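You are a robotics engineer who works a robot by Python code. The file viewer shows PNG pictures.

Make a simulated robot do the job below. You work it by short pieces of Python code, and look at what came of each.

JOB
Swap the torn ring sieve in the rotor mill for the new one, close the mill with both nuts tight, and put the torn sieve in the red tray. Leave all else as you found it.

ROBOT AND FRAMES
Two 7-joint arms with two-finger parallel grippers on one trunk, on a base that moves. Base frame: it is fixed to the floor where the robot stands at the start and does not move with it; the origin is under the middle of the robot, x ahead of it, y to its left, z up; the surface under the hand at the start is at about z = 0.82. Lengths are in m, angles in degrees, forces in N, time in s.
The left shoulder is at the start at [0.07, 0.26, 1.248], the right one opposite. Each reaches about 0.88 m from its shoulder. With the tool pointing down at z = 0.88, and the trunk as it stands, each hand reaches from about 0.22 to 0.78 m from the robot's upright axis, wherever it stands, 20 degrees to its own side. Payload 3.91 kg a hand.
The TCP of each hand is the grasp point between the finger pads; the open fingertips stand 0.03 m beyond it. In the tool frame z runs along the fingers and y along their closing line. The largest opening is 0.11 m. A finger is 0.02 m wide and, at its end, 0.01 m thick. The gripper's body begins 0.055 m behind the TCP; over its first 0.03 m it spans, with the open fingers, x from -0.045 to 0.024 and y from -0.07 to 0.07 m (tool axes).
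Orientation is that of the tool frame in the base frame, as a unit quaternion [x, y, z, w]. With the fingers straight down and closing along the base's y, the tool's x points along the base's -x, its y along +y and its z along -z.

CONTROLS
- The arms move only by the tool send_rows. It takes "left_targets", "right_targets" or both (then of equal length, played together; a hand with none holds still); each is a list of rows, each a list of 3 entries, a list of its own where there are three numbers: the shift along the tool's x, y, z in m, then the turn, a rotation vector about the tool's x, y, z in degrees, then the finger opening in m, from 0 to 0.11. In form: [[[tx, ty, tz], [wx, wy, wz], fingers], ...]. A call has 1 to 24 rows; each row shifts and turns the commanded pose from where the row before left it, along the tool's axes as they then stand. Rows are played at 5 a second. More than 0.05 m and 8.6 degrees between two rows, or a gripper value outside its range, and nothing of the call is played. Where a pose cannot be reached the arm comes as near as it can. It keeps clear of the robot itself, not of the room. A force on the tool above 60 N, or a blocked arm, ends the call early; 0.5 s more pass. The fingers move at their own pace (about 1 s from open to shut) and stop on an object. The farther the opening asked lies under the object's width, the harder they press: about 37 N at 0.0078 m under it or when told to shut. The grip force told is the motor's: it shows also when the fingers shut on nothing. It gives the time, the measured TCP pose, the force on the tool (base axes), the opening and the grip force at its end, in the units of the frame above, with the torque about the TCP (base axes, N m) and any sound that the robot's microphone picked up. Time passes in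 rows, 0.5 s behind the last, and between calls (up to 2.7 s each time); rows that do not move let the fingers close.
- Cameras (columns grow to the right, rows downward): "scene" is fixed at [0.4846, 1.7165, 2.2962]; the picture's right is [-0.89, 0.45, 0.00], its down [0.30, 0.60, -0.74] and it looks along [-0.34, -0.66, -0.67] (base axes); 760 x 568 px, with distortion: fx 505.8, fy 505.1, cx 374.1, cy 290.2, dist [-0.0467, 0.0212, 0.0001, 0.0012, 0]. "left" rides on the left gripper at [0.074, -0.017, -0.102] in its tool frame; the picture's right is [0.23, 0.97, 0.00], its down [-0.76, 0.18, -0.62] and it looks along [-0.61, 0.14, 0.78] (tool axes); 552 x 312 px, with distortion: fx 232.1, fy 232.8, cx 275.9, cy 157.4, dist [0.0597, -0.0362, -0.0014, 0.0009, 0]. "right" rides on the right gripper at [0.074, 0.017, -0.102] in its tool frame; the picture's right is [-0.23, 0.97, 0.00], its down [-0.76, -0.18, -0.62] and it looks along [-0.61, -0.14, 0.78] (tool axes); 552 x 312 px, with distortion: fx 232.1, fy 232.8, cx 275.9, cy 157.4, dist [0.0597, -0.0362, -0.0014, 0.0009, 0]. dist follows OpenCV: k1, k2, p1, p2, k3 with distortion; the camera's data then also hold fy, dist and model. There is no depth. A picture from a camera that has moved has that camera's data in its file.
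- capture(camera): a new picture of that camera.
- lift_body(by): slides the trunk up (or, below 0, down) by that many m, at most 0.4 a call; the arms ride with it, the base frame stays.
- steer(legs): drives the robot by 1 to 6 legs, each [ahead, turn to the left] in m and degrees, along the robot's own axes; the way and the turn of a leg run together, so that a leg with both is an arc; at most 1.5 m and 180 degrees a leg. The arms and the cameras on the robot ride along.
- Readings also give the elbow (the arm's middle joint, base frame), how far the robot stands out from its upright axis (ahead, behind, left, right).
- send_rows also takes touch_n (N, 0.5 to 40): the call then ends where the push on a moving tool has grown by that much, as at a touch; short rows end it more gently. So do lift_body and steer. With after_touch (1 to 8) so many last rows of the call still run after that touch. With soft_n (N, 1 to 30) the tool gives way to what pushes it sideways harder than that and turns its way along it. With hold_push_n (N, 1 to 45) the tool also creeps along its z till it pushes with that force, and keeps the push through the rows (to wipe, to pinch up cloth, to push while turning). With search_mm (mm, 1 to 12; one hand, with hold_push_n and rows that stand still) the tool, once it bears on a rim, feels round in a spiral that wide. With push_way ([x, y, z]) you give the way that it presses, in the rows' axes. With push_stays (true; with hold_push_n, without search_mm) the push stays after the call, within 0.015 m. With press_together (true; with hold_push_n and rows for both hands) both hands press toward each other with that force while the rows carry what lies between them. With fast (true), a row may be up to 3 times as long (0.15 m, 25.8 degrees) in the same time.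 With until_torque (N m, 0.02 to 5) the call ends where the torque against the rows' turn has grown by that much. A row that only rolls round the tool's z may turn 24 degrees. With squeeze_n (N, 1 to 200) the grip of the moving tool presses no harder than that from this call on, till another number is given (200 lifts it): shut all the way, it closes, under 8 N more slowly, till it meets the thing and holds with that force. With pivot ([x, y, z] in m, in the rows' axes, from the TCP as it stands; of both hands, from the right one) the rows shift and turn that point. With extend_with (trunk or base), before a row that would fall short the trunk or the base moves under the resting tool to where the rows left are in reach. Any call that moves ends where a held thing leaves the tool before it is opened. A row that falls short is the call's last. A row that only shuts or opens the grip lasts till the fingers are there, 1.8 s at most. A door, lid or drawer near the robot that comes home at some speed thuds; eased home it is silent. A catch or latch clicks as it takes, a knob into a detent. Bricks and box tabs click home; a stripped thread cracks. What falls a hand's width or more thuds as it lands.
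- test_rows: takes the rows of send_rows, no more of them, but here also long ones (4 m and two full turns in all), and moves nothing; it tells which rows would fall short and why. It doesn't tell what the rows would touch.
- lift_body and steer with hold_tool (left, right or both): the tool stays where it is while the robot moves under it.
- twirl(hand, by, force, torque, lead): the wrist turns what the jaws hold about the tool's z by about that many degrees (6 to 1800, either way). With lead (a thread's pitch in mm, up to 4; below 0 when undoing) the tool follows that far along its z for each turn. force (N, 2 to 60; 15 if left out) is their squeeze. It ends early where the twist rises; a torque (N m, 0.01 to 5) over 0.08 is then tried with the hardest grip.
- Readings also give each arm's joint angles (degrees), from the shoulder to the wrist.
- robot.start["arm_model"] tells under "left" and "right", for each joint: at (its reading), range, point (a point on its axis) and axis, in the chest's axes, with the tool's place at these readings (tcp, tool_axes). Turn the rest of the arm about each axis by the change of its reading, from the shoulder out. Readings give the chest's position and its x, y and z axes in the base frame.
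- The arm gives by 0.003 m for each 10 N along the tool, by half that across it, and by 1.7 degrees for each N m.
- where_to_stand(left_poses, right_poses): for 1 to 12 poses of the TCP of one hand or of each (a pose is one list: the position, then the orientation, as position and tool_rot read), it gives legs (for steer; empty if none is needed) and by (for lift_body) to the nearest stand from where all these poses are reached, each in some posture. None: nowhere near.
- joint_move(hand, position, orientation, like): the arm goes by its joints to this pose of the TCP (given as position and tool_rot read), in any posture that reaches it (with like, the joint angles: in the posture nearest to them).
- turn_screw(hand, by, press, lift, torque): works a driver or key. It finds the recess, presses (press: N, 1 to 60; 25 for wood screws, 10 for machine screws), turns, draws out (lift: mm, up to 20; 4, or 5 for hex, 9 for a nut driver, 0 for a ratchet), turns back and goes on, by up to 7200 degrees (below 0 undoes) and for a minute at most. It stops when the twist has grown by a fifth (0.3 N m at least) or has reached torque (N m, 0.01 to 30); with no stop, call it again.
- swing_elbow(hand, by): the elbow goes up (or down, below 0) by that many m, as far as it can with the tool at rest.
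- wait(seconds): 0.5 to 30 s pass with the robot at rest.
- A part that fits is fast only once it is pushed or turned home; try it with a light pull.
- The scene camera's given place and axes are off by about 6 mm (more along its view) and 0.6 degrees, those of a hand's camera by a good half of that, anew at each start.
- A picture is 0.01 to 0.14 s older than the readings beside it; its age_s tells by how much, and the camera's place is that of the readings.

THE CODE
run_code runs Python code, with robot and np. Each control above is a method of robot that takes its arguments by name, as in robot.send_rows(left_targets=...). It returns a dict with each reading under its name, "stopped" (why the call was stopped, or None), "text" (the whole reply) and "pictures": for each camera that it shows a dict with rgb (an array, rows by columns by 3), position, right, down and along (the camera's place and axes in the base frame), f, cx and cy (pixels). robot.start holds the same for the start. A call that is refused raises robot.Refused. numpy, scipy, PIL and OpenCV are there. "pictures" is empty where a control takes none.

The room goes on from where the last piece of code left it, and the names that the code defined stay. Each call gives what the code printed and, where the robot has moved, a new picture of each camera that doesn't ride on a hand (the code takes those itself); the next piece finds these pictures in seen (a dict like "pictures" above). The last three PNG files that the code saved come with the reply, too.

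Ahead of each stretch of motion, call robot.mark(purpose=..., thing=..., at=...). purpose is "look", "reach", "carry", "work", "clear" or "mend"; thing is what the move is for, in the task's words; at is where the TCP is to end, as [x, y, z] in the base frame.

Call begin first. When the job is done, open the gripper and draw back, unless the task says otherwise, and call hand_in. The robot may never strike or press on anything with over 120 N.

Request:
begin()

```text
The code runs in /workdir/runs/start0.
t: 0.0
left_position: [0.5988, 0.2032, 1.1606]
left_tool_rot: [0.001, 1.0, 0.0, 0.0]
left_ft_force: [0.3, -0.3, -0.4]
left_wrist_torque: [-0.01, -0.03, 0.0]
left_width: 0.11
left_gripper_force: 0.0
left_joint angles: [120.0, 16.6, -114.5, 74.6, -83.6, 31.5, 143.5]
left_elbow: [0.4005, 0.3397, 1.4222]
right_position: [0.5737, -0.2908, 1.1399]
right_tool_rot: [0.0, 1.0, 0.0, 0.0]
right_ft_force: [-0.8, -1.0, -0.4]
right_wrist_torque: [0.03, 0.01, -0.03]
right_width: 0.11
right_gripper_force: 0.0
right_joint angles: [120.2, 30.0, -114.7, 85.6, -83.7, 26.4, 141.5]
right_elbow: [0.3731, -0.4248, 1.412]
trunk travel left (down, up): [-0.758, 0.182]
robot x, y, heading: [0.0011, -0.0024, -0.2]
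stands out: [0.653, 0.284, 0.423, 0.506]
chest position: [0.0009, -0.0006, 1.2488]
chest axes: [[1.0, 0.0, -0.0002], [0.0, 1.0, 0.0], [0.0002, 0.0, 1.0]]
at 0 s; pictures: scene
```

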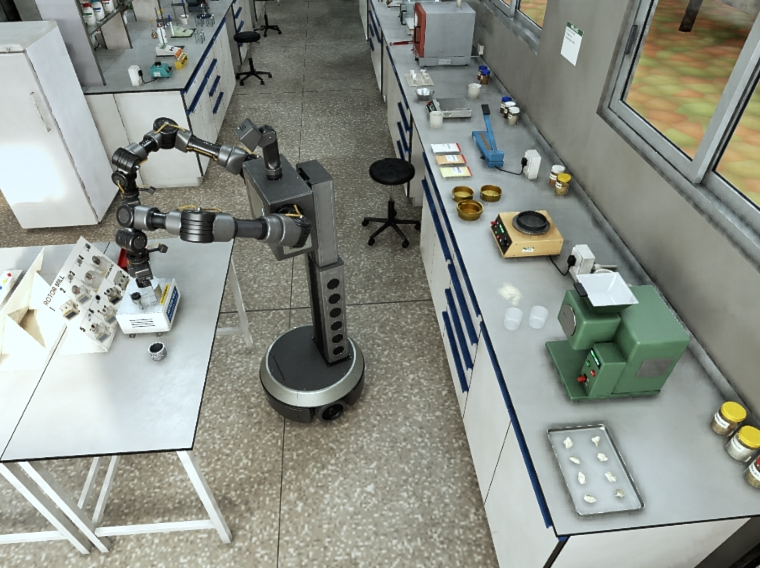

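```python
from PIL import Image
import cv2
def save(p,name,s=2):
    im=Image.fromarray(p['rgb']); im=im.resize((im.width*s,im.height*s),Image.LANCZOS); im.save(name)
P={}
for c in ['left','right','scene']:
    r=robot.capture(camera=c); P[c]=r['pictures'][c]
    print({k:v for k,v in P[c].items() if k!='rgb'})
save(P['left'],'l.png',3);save(P['right'],'r.png',3)
im=Image.fromarray(P['scene']['rgb']).crop((0,200,260,400)).resize((1560,1200),Image.LANCZOS);im.save('s.png')
print(robot.start.keys()); print(robot.start['arm_model'])
```

```text
{'position': array([0.527 , 0.1871, 1.262 ]), 'right': array([-2.266e-01,  9.740e-01, -4.000e-04]), 'down': array([0.7614, 0.1774, 0.6236]), 'along': array([ 0.6074,  0.141 , -0.7817]), 'f': 232.1, 'cx': 275.9, 'cy': 157.4, 'fy': 232.8, 'dist': array([ 0.0597, -0.0362, -0.0014,  0.0009,  0.    ]), 'model': 'radial', 'age_s': 0.028}
{'position': array([ 0.5012, -0.273 ,  1.2424]), 'right': array([ 2.278e-01,  9.737e-01, -5.000e-04]), 'down': array([ 0.7615, -0.1778,  0.6233]), 'along': array([ 0.6068, -0.1423, -0.782 ]), 'f': 232.1, 'cx': 275.9, 'cy': 157.4, 'fy': 232.8, 'dist': array([ 0.0597, -0.0362, -0.0014,  0.0009,  0.    ]), 'model': 'radial', 'age_s': 0.026}
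{'position': array([0.4846, 1.7165, 2.2962]), 'right': array([-0.8917,  0.4527,  0.    ]), 'down': array([ 0.303 ,  0.5967, -0.7431]), 'along': array([-0.3364, -0.6626, -0.6692]), 'f': 505.8, 'cx': 374.1, 'cy': 290.2, 'fy': 505.1, 'dist': array([-0.0467,  0.0212,  0.0001,  0.0012,  0.    ]), 'model': 'radial', 'age_s': 0.104}
dict_keys(['stopped', 'text', 't', 'left_position', 'left_tool_rot', 'left_ft_force', 'left_wrist_torque', 'left_width', 'left_gripper_force', 'left_joint angles', 'left_elbow', 'right_position', 'right_tool_rot', 'right_ft_force', 'right_wrist_torque', 'right_width', 'right_gripper_force', 'right_joint angles', 'right_elbow', 'trunk travel left (down, up)', 'robot x, y, heading', 'stands out', 'chest position', 'chest axes', 'pictures', 'arm_model'])
{'left': {'at': [119.99, 16.63, -114.52, 74.64, -83.65, 31.51, 143.52], 'range': [[-66.0, 170.0], [-23.0, 147.0], [-147.0, 147.0], [2.0, 144.0], [-84.0, 84.0], [-115.0, 115.0], [-172.0, 172.0]], 'point': [[0.0697, 0.1879, 0.0001], [0.0697, 0.2602, 0.0001], [0.1639, 0.2927, 0.0545], [0.3972, 0.3415, 0.1743], [0.5663, 0.1797, 0.1686], [0.5989, 0.2038, 0.1026], [0.5989, 0.2038, 0.0476]], 'axis': [[0.0, -1.0, 0.0], [-0.5001, 0.0, 0.866], [-0.8298, -0.2861, -0.4791], [0.3521, 0.3977, -0.8473], [-0.6854, -0.5069, -0.5228], [-0.5945, 0.8041, -0.0002], [-0.0002, 0.0001, 1.0]], 'slides': [False, False, False, False, False, False, False], 'tcp': [0.599, 0.2037, -0.0874], 'tool_axes': [[-1.0, 0.0001, -0.0002], [0.0001, 1.0, -0.0001], [0.0002, -0.0001, -1.0]]}, 'right': {'at': [120.16, 29.95, -114.65, 85.65, -83.65, 26.37, 141.51], 'range': [[-66.0, 170.0], [-23.0, 147.0], [-147.0, 147.0], [2.0, 144.0], [-84.0, 84.0], [-115.0, 115.0], [-172.0, 172.0]], 'point': [[0.0697, -0.1877, 0.0001], [0.0697, -0.2601, 0.0001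], [0.1548, -0.3168, 0.0495], [0.3718, -0.4246, 0.1608], [0.5461, -0.2685, 0.1515], [0.573, -0.2899, 0.0821], [0.573, -0.2899, 0.0271]], 'axis': [[0.0, -1.0, 0.0], [0.5026, 0.0, -0.8645], [0.7491, -0.4993, 0.4355], [-0.2767, 0.3614, 0.8904], [0.7012, -0.5576, 0.4443], [0.6224, 0.7827, -0.0001], [0.0, -0.0001, -1.0]], 'slides': [False, False, False, False, False, False, False], 'tcp': [0.573, -0.2899, -0.1079], 'tool_axes': [[-1.0, 0.0, 0.0], [0.0, 1.0, -0.0001], [0.0, -0.0001, -1.0]]}}
at 0 s; pictures: l.png, r.png, s.png
```

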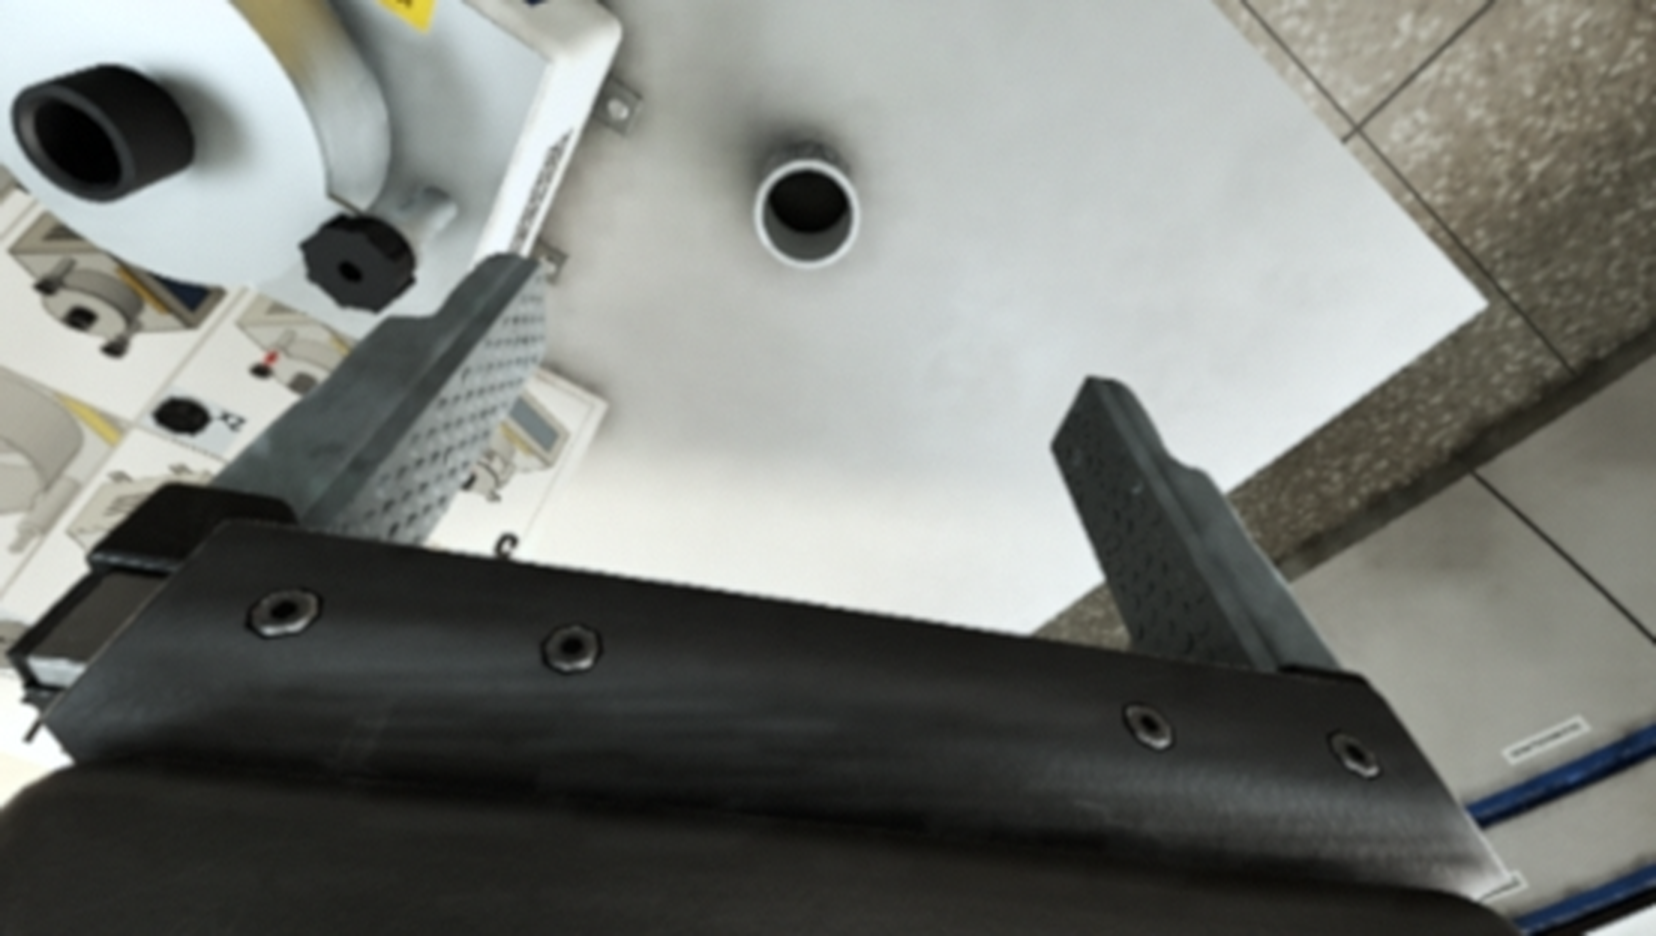

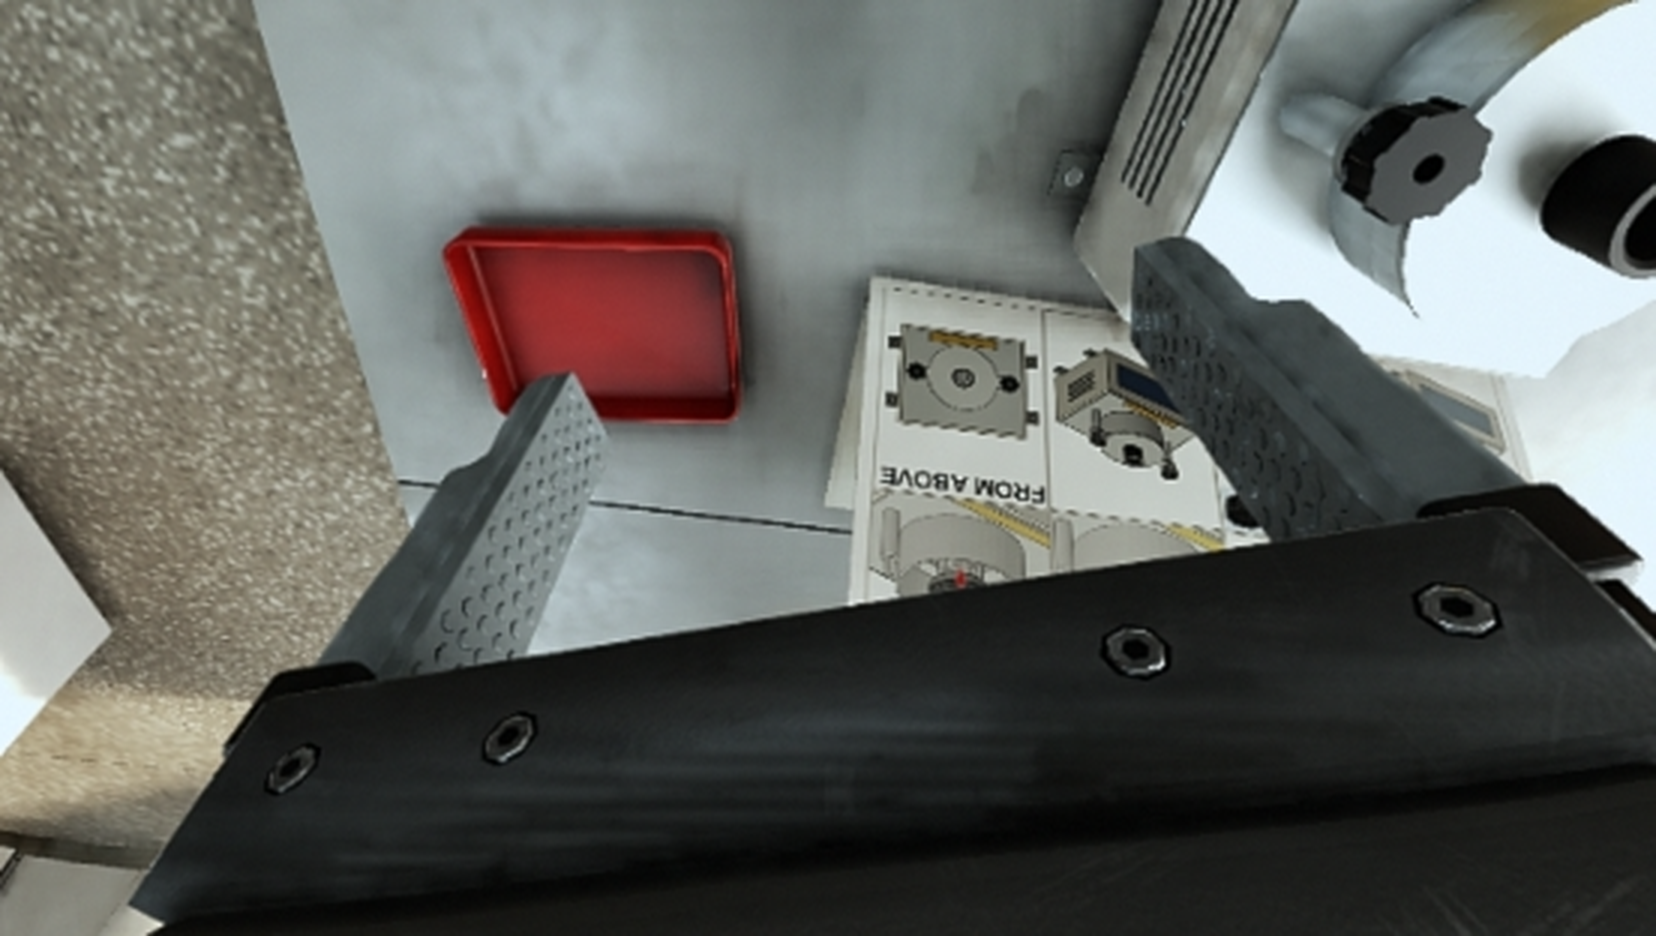

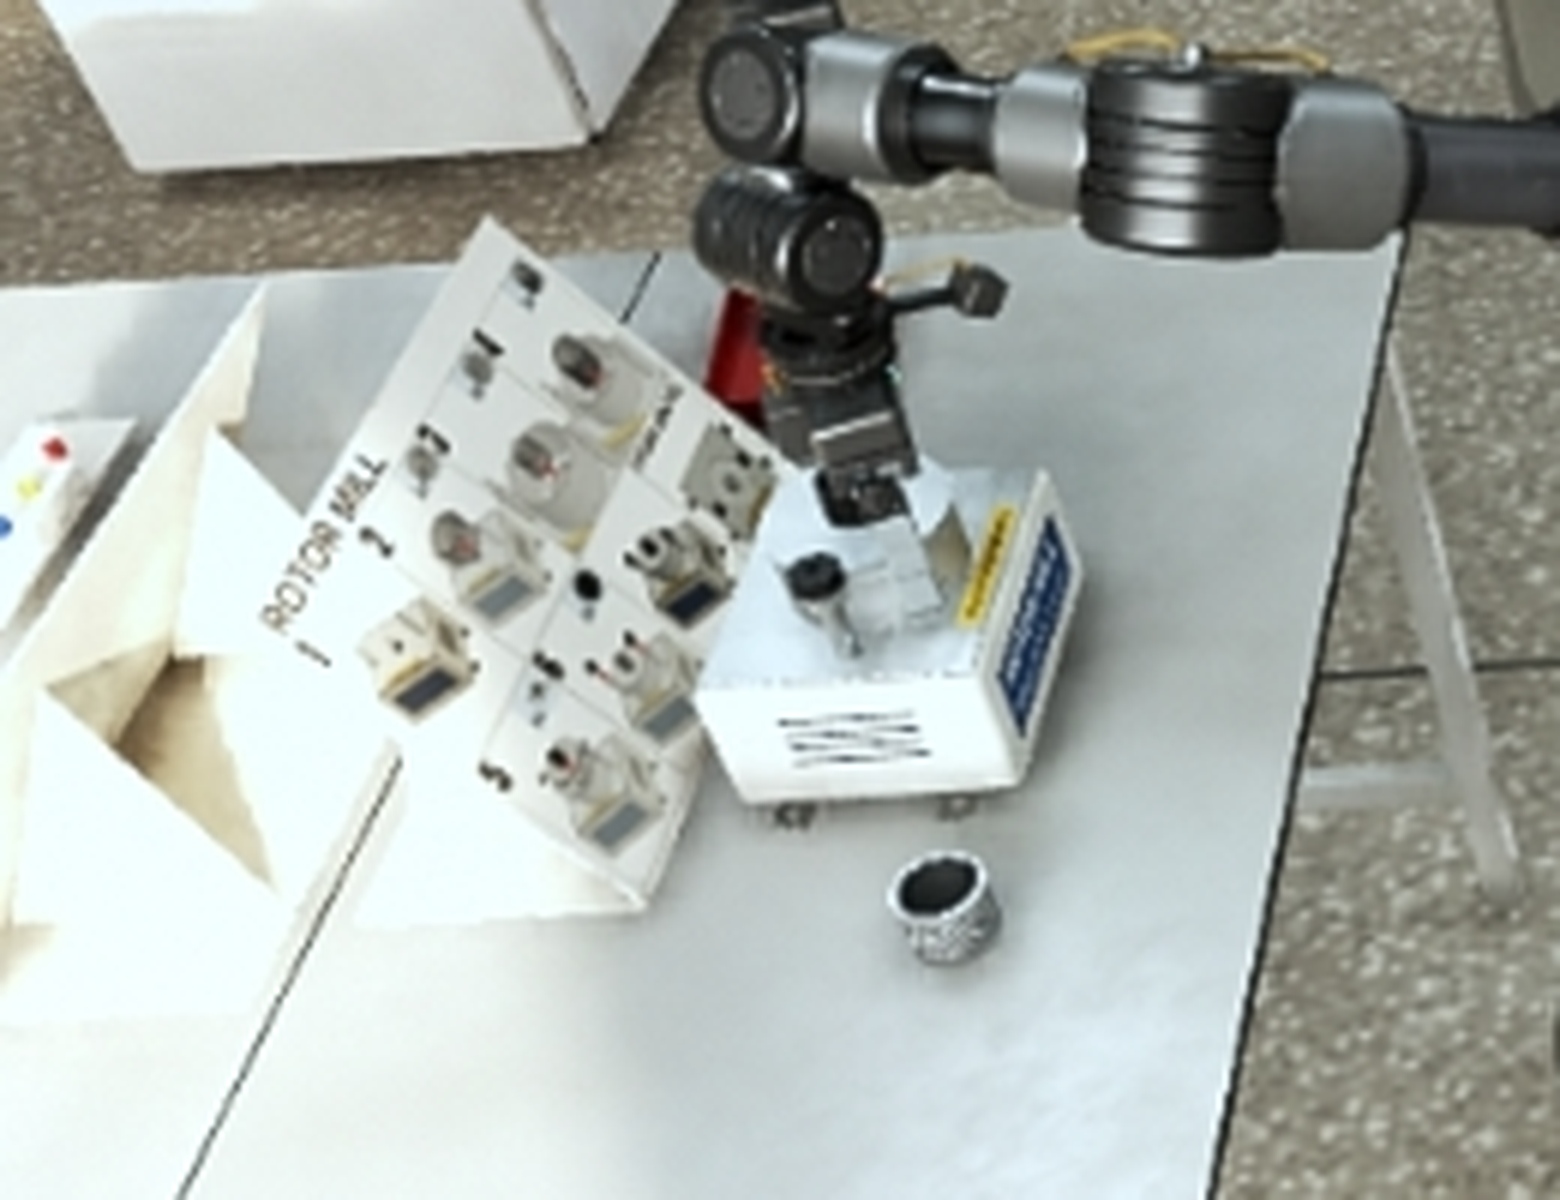

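```python
from scipy.spatial.transform import Rotation as Rot
def K(p): return np.array([[p['f'],0,p['cx']],[0,p.get('fy',p['f']),p['cy']],[0,0,1.]])
def RM(p):
    M=np.array([p['right'],p['down'],p['along']]); U,_,V=np.linalg.svd(M); return U@V
def ray(p,u,v):
    x=cv2.undistortPointsIter(np.array([[[u,v]]],float),K(p),np.array(p['dist'],float),None,None,(3,100,1e-9))[0,0]
    d=RM(p).T@np.array([x[0],x[1],1]); return np.array(p['position']),d/np.linalg.norm(d)
def onz(p,u,v,z):
    o,d=ray(p,u,v); return o+d*(z-o[2])/d[2]
def proj(p,X):
    X=np.atleast_2d(X).astype(float); Y=(X-np.array(p['position']))@RM(p).T
    return cv2.projectPoints(Y,np.zeros(3),np.zeros(3),K(p),np.array(p['dist'],float))[0][:,0]
def tri(*obs):
    A=np.zeros((3,3));b=np.zeros(3);rs=[]
    for p,u,v in obs:
        o,d=ray(p,u,v);M=np.eye(3)-np.outer(d,d);A+=M;b+=M@o;rs.append((o,M))
    X=np.linalg.solve(A,b); return X.round(4),[round(float(np.linalg.norm(M@(X-o))),4) for o,M in rs]
def up(u,v,s=3,ox=0,oy=0): return ((u+.5)/s-.5+ox,(v+.5)/s-.5+oy)
S=lambda u,v: up(u,v,6,0,200)
print('left nut',tri((P['left'],*up(351,270)),(P['scene'],*S(815,572))))
print('new sieve top',tri((P['left'],*up(807,213)),(P['scene'],*S(940,884))))
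print('inlet',tri((P['left'],*up(74,140)),(P['right'],*up(1665,215))))
for z in [0.98,1.0,1.02,1.04]:
    print(z,onz(P['left'],*up(351,270),z),onz(P['right'],*up(1429,168),z),onz(P['left'],*up(74,140),z))
for q in [(445,235),(730,235),(740,420),(500,420)]: print(onz(P['right'],*up(*q),0.84))
for q in [(875,278),(1135,315),(828,505)]: print('card',onz(P['right'],*up(*q),0.82))
print('card',onz(P['left'],*up(606,402),0.82))
print('table',onz(P['scene'],*S(1400,230),0.82),onz(P['scene'],*S(1210,1195),0.82),onz(P['scene'],193,447,.82))
for c in ['left','right']:
    Image.fromarray(P[c]['rgb']).rotate(180).resize((552*3,312*3),Image.BICUBIC).save(c+'.png')
im=Image.fromarray(P['scene']['rgb']).crop((30,230,145,360)).resize((115*10,1300),Image.BICUBIC).rotate(-50,Image.BICUBIC);im.save('s.png')
```

```text
left nut (array([0.6655, 0.0413, 1.0052]), [0.0069, 0.0069])
new sieve top (array([0.6534, 0.2059, 0.8616]), [0.0053, 0.0053])
inlet (array([ 0.6359, -0.034 ,  1.0199]), [0.0021, 0.0021])
0.98 [0.68683894 0.02112652 0.98      ] [ 0.62020384 -0.085103    0.98      ] [ 0.65649604 -0.07162362  0.98      ]
1.0 [0.67550284 0.03289769 1.        ] [ 0.61113343 -0.09942442  1.        ] [ 0.64731192 -0.05327442  1.        ]
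1.02 [0.66416675 0.04466886 1.02      ] [ 0.60206301 -0.11374584  1.02      ] [ 0.63812781 -0.03492523  1.02      ]
1.04 [0.65283065 0.05644003 1.04      ] [ 0.5929926  -0.12806725  1.04      ] [ 0.62894369 -0.01657604  1.04      ]
[ 0.59418672 -0.52098217  0.84      ]
[ 0.62980147 -0.36187257  0.84      ]
[ 0.75347162 -0.39561897  0.84      ]
[ 0.71648157 -0.55657454  0.84      ]
card [ 0.68262841 -0.28565129  0.82      ]
card [ 0.74680275 -0.12640305  0.82      ]
card [ 0.86062704 -0.35786725  0.82      ]
card [0.8422325  0.08939603 0.82      ]
table [ 0.19096416 -0.40751884  0.82      ] [0.54962521 0.49064039 0.82      ] [0.61794987 0.67048866 0.82      ]
at 0 s; pictures: left.png, right.png, s.png
```

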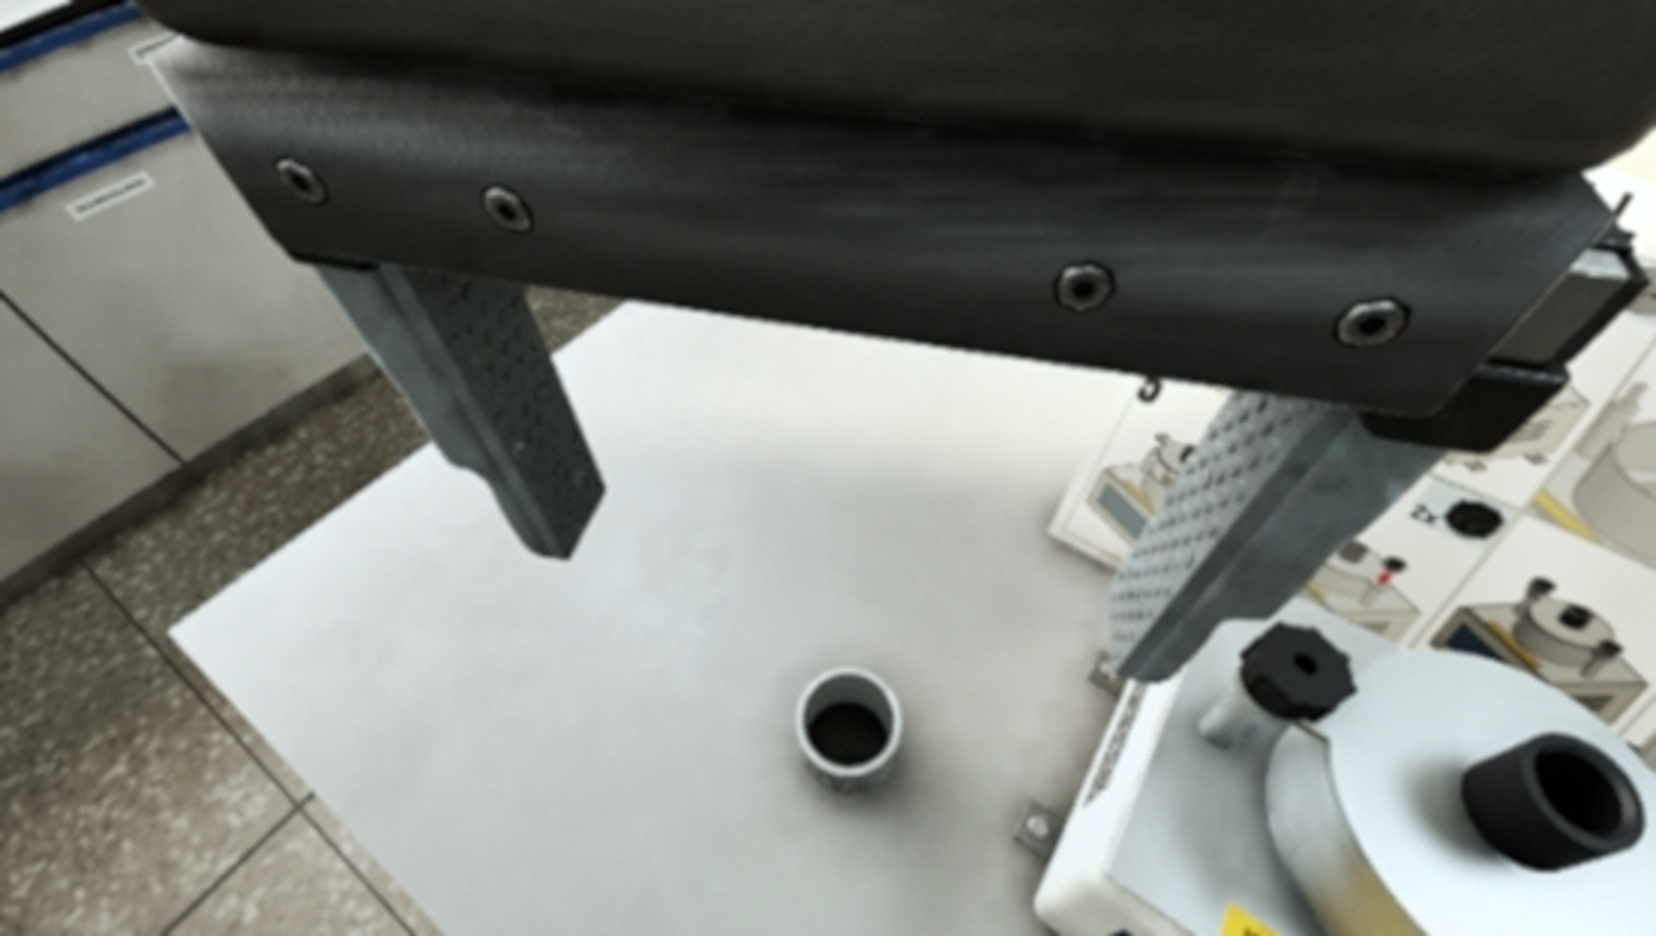

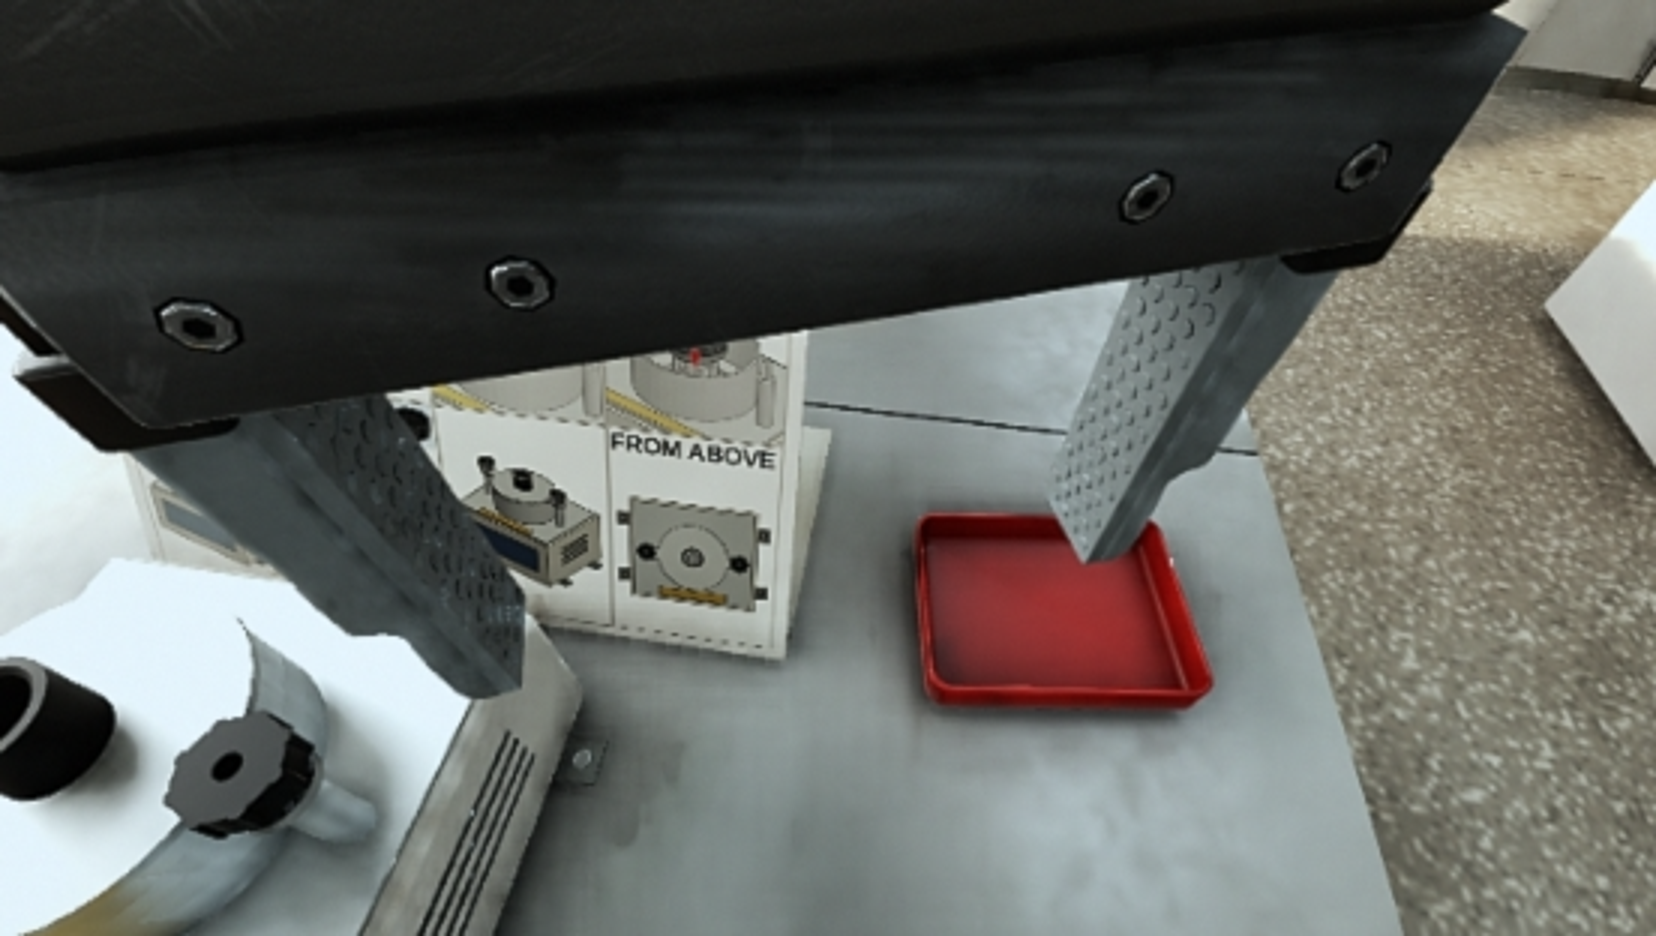

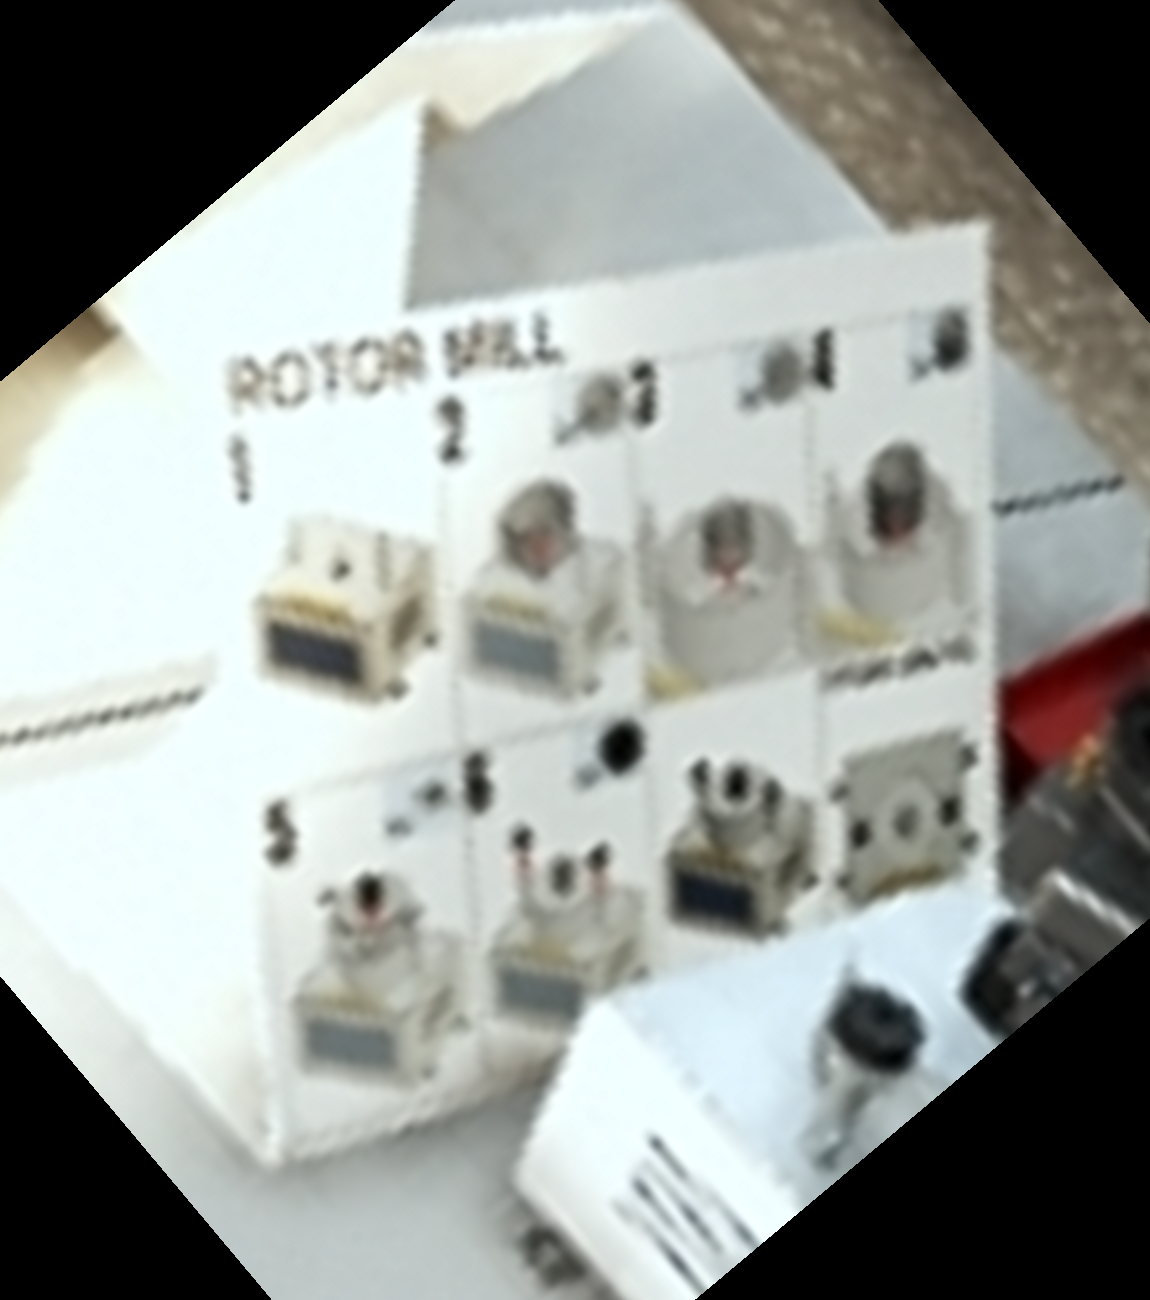

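```python
from scipy.spatial.transform import Slerp
from scipy.interpolate import PchipInterpolator
R0=Rot.from_quat([0,1,0,0])
def RY(y): return Rot.from_euler('z',y,degrees=True)*R0
last=dict(robot.start)
def upd(r):
    global last
    last={**last,**r}; return r
def pose(h): return np.array(last[h+'_position'],float),Rot.from_quat(last[h+'_tool_rot'])
def yaw(h):
    return (pose(h)[1]*R0.inv()).as_euler('ZYX',degrees=True).round(2)
def show(r,hs=('left','right')):
    print('t',r.get('t'),'stopped:',r.get('stopped'))
    for h in hs: print(h,r[h+'_position'],'ypr',yaw(h),'F',r[h+'_ft_force'],'T',r[h+'_wrist_torque'],'w',r[h+'_width'],'g',r[h+'_gripper_force'],'q',r[h+'_joint angles'])
    for l in r['text'].split('\n'):
        if not any(l.startswith(k) for k in ['t:','left_','right_','trunk','robot x','stands','chest']): print('  |',l)
W={'left':0.11,'right':0.11}
def path(h,pts,y=None,w=None,step=0.04,dang=8.0,rad=0.03,turn=(0,1),wspan=(0,1),nmin=2,start=None):
    """rows along a polyline with rounded corners, eased; yaw and opening change on the way"""
    p0,r0=pose(h) if start is None else start
    V=[p0]+[np.array(q,float) for q in pts]
    C=[V[0]]
    for i in range(1,len(V)-1):
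        a,b,c=V[i-1],V[i],V[i+1]
        la,lc=np.linalg.norm(a-b),np.linalg.norm(c-b)
        s=b+(a-b)/la*min(rad,la*.5); e=b+(c-b)/lc*min(rad,lc*.5)
        for t in np.linspace(0,1,12): C.append((1-t)**2*s+2*t*(1-t)*b+t*t*e)
    C.append(V[-1]); C=np.array(C)
    L=np.r_[0,np.cumsum(np.linalg.norm(np.diff(C,axis=0),axis=1)+1e-9)]
    r1=r0 if y is None else (y if isinstance(y,Rot) else RY(y))
    rv=(r0.inv()*r1).as_rotvec()
    w0=W[h]; w1=w0 if w is None else w
    for n in range(nmin,200):
        v=np.minimum(np.minimum(np.arange(1,n+1),np.arange(n,0,-1)),2.5); s=np.r_[0,np.cumsum(v)]/v.sum()
        ps=np.array([np.interp(s*L[-1],L,C[:,k]) for k in range(3)]).T
        f=np.clip((s-turn[0])/(turn[1]-turn[0]),0,1)
        if np.linalg.norm(np.diff(ps,axis=0),axis=1).max()<=step and np.degrees(np.linalg.norm(rv))*np.diff(f).max()<=dang: break
    g=np.clip((s-wspan[0])/(wspan[1]-wspan[0]),0,1)
    rows=[]
    for k in range(n):
        Rk=r0*Rot.from_rotvec(rv*f[k])
        rows.append([Rk.inv().apply(ps[k+1]-ps[k]).tolist(),np.degrees(rv*(f[k+1]-f[k])).tolist(),float(w0+(w1-w0)*g[k+1])])
    return rows
def still(w,n=1): return [[[0,0,0],[0,0,0],w] for _ in range(n)]
def send(left=None,right=None,quiet=False,**kw):
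    a={}
    if left and right:
        n=max(len(left),len(right)); left=left+still(left[-1][2],n-len(left)); right=right+still(right[-1][2],n-len(right))
    if left: a['left_targets']=left
    if right: a['right_targets']=right
    r=upd(robot.send_rows(**a,**kw))
    if left: W['left']=left[-1][2]
    if right: W['right']=right[-1][2]
    if not quiet: show(r,[h for h,x in (('left',left),('right',right)) if x])
    return r
PIC={}
def snap(c,name,s=3):
    p=robot.capture(camera=c)['pictures'][c]
    if c!='scene': p['tcp']=pose(c); p['w']=last[c+'_width']
    p['cam']=c; PIC[name]=p; save(p,name+'.png',s); return p
for c in ['left','right']: P[c]['tcp']=pose(c);P[c]['cam']=c;P[c]['w']=.11;PIC[c[0]+'0']=P[c]
def crop(p,box,name,s=8):
    im=Image.fromarray(p['rgb']).crop(box); im.resize((im.width*s,im.height*s),Image.BICUBIC).save(name)
rows=path('right',[(0.604,-0.110,1.085)],67,0.06)
print(len(rows),robot.test_rows(right_targets=rows)['text'])
crop(P['right'],(420,10,552,110),'a.png',10);crop(P['left'],(0,10,160,115),'b.png',9)
```

```text
10 every row is in reach
at 0 s; pictures: scene, a.png, b.png
```

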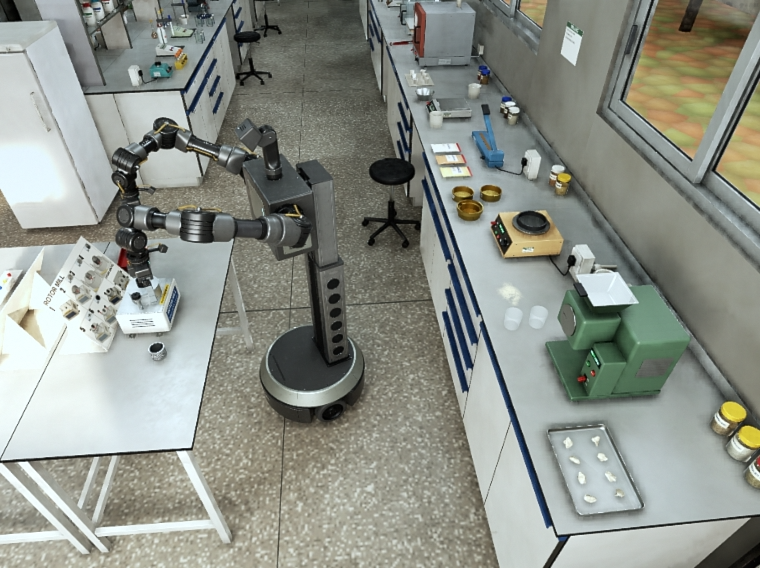

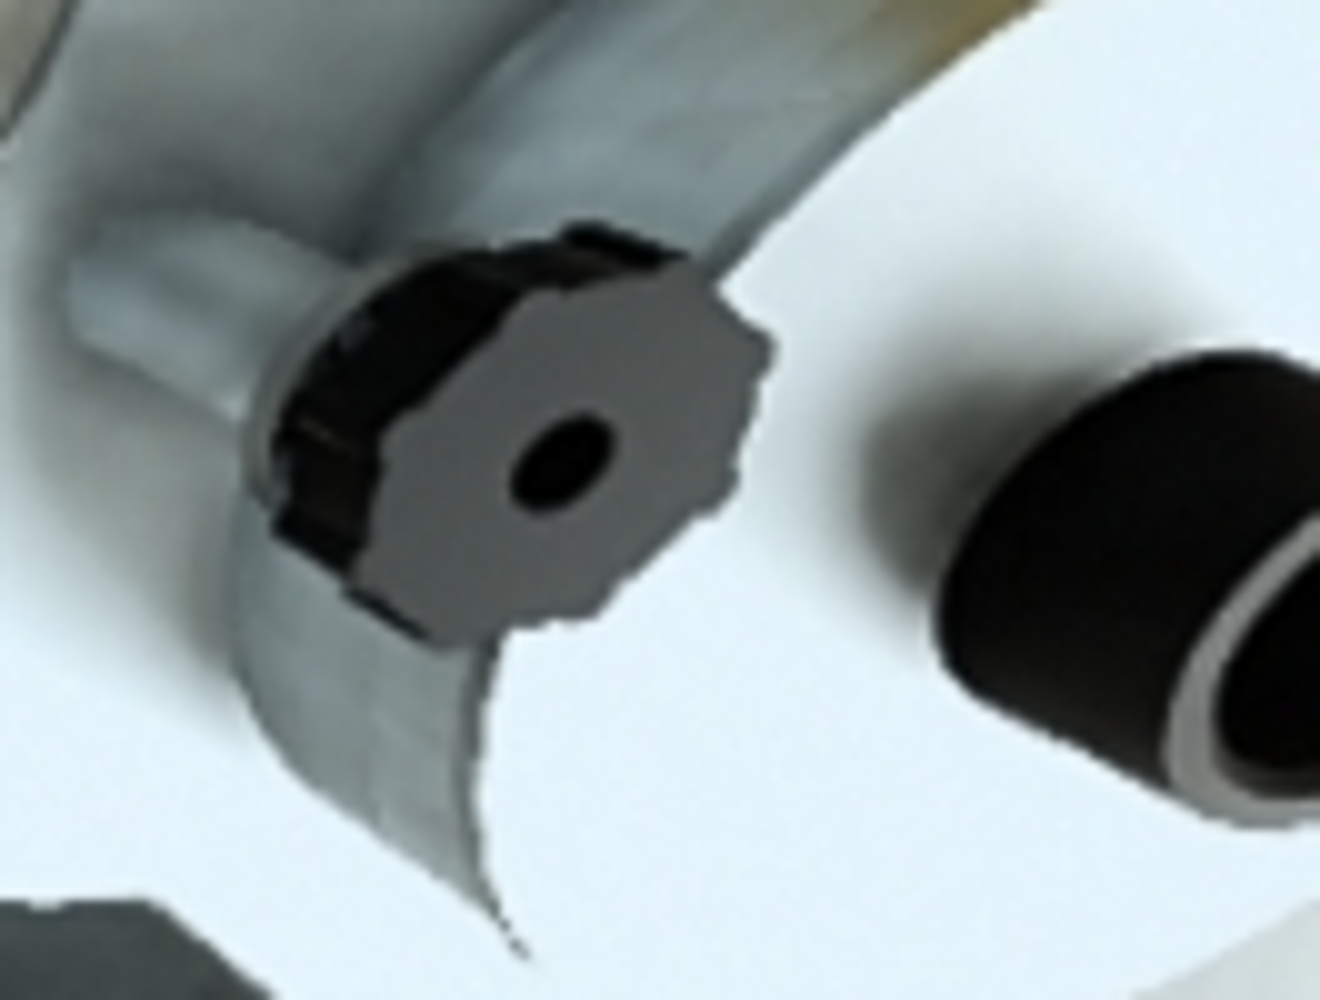

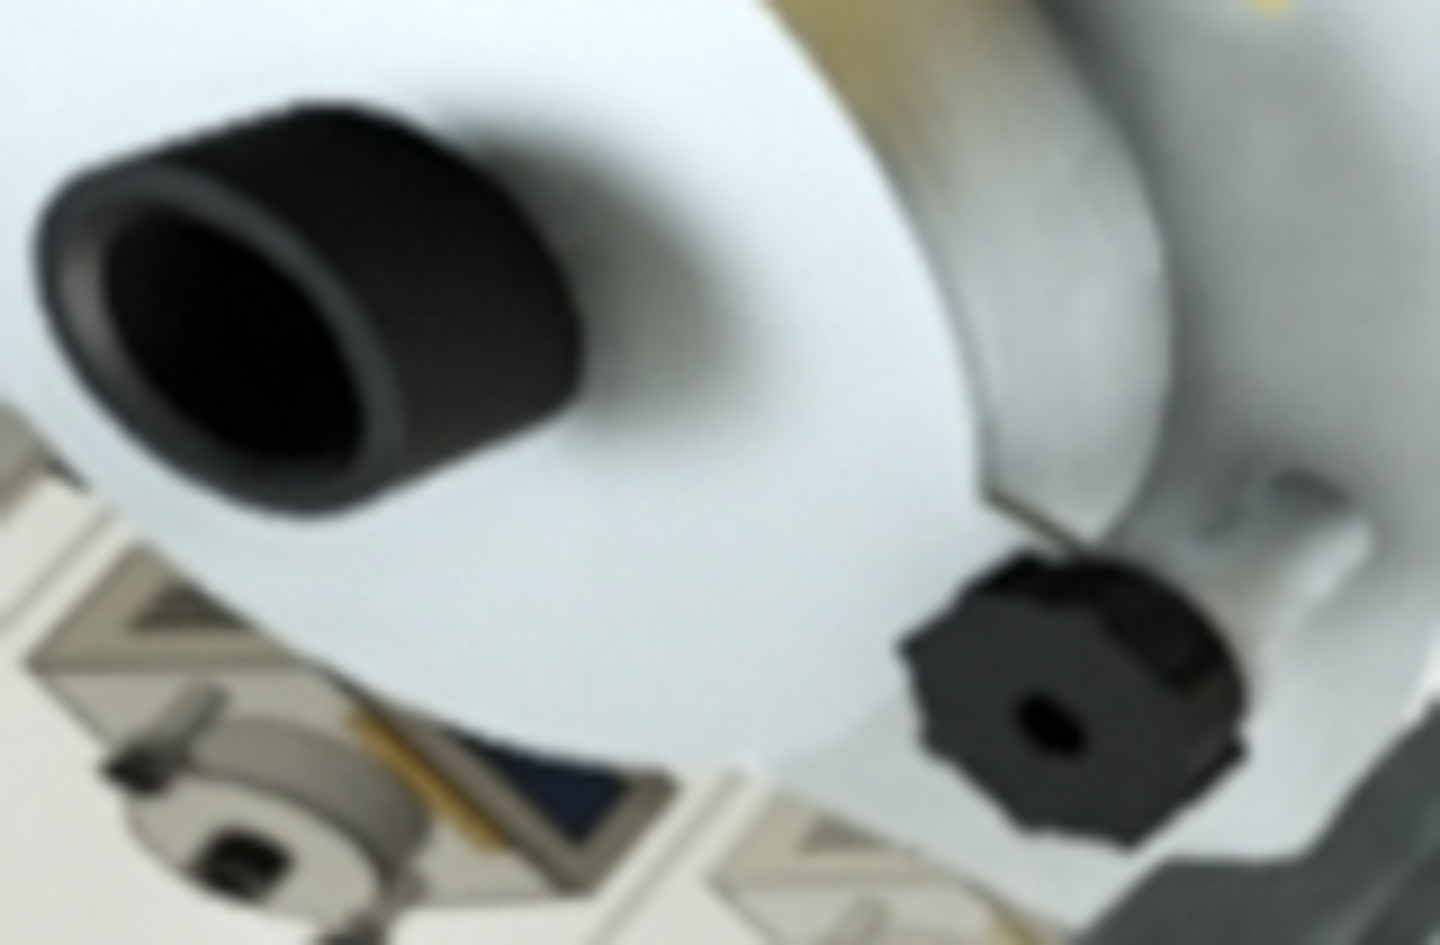

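```python
robot.mark(purpose='reach',thing='right nut',at=[0.605,-0.108,1.02])
r=send(right=path('right',[(0.605,-0.109,1.075)],67,0.06))
snap('right','r1');snap('left','l1');
```

```text
t 3.0 stopped: None
right [0.6053, -0.108, 1.0734] ypr [67.  0.  0.] F [0.6, 0.4, 0.5] T [-0.06, 0.04, -0.01] w 0.059 g 0.0 q [117.2, 3.7, -128.2, 76.3, -60.7, 34.7, 95.2]
  | right joints allow a turn about the tool's z of: [80.0, -280.0]
at 3 s; pictures: scene, r1.png, l1.png
```

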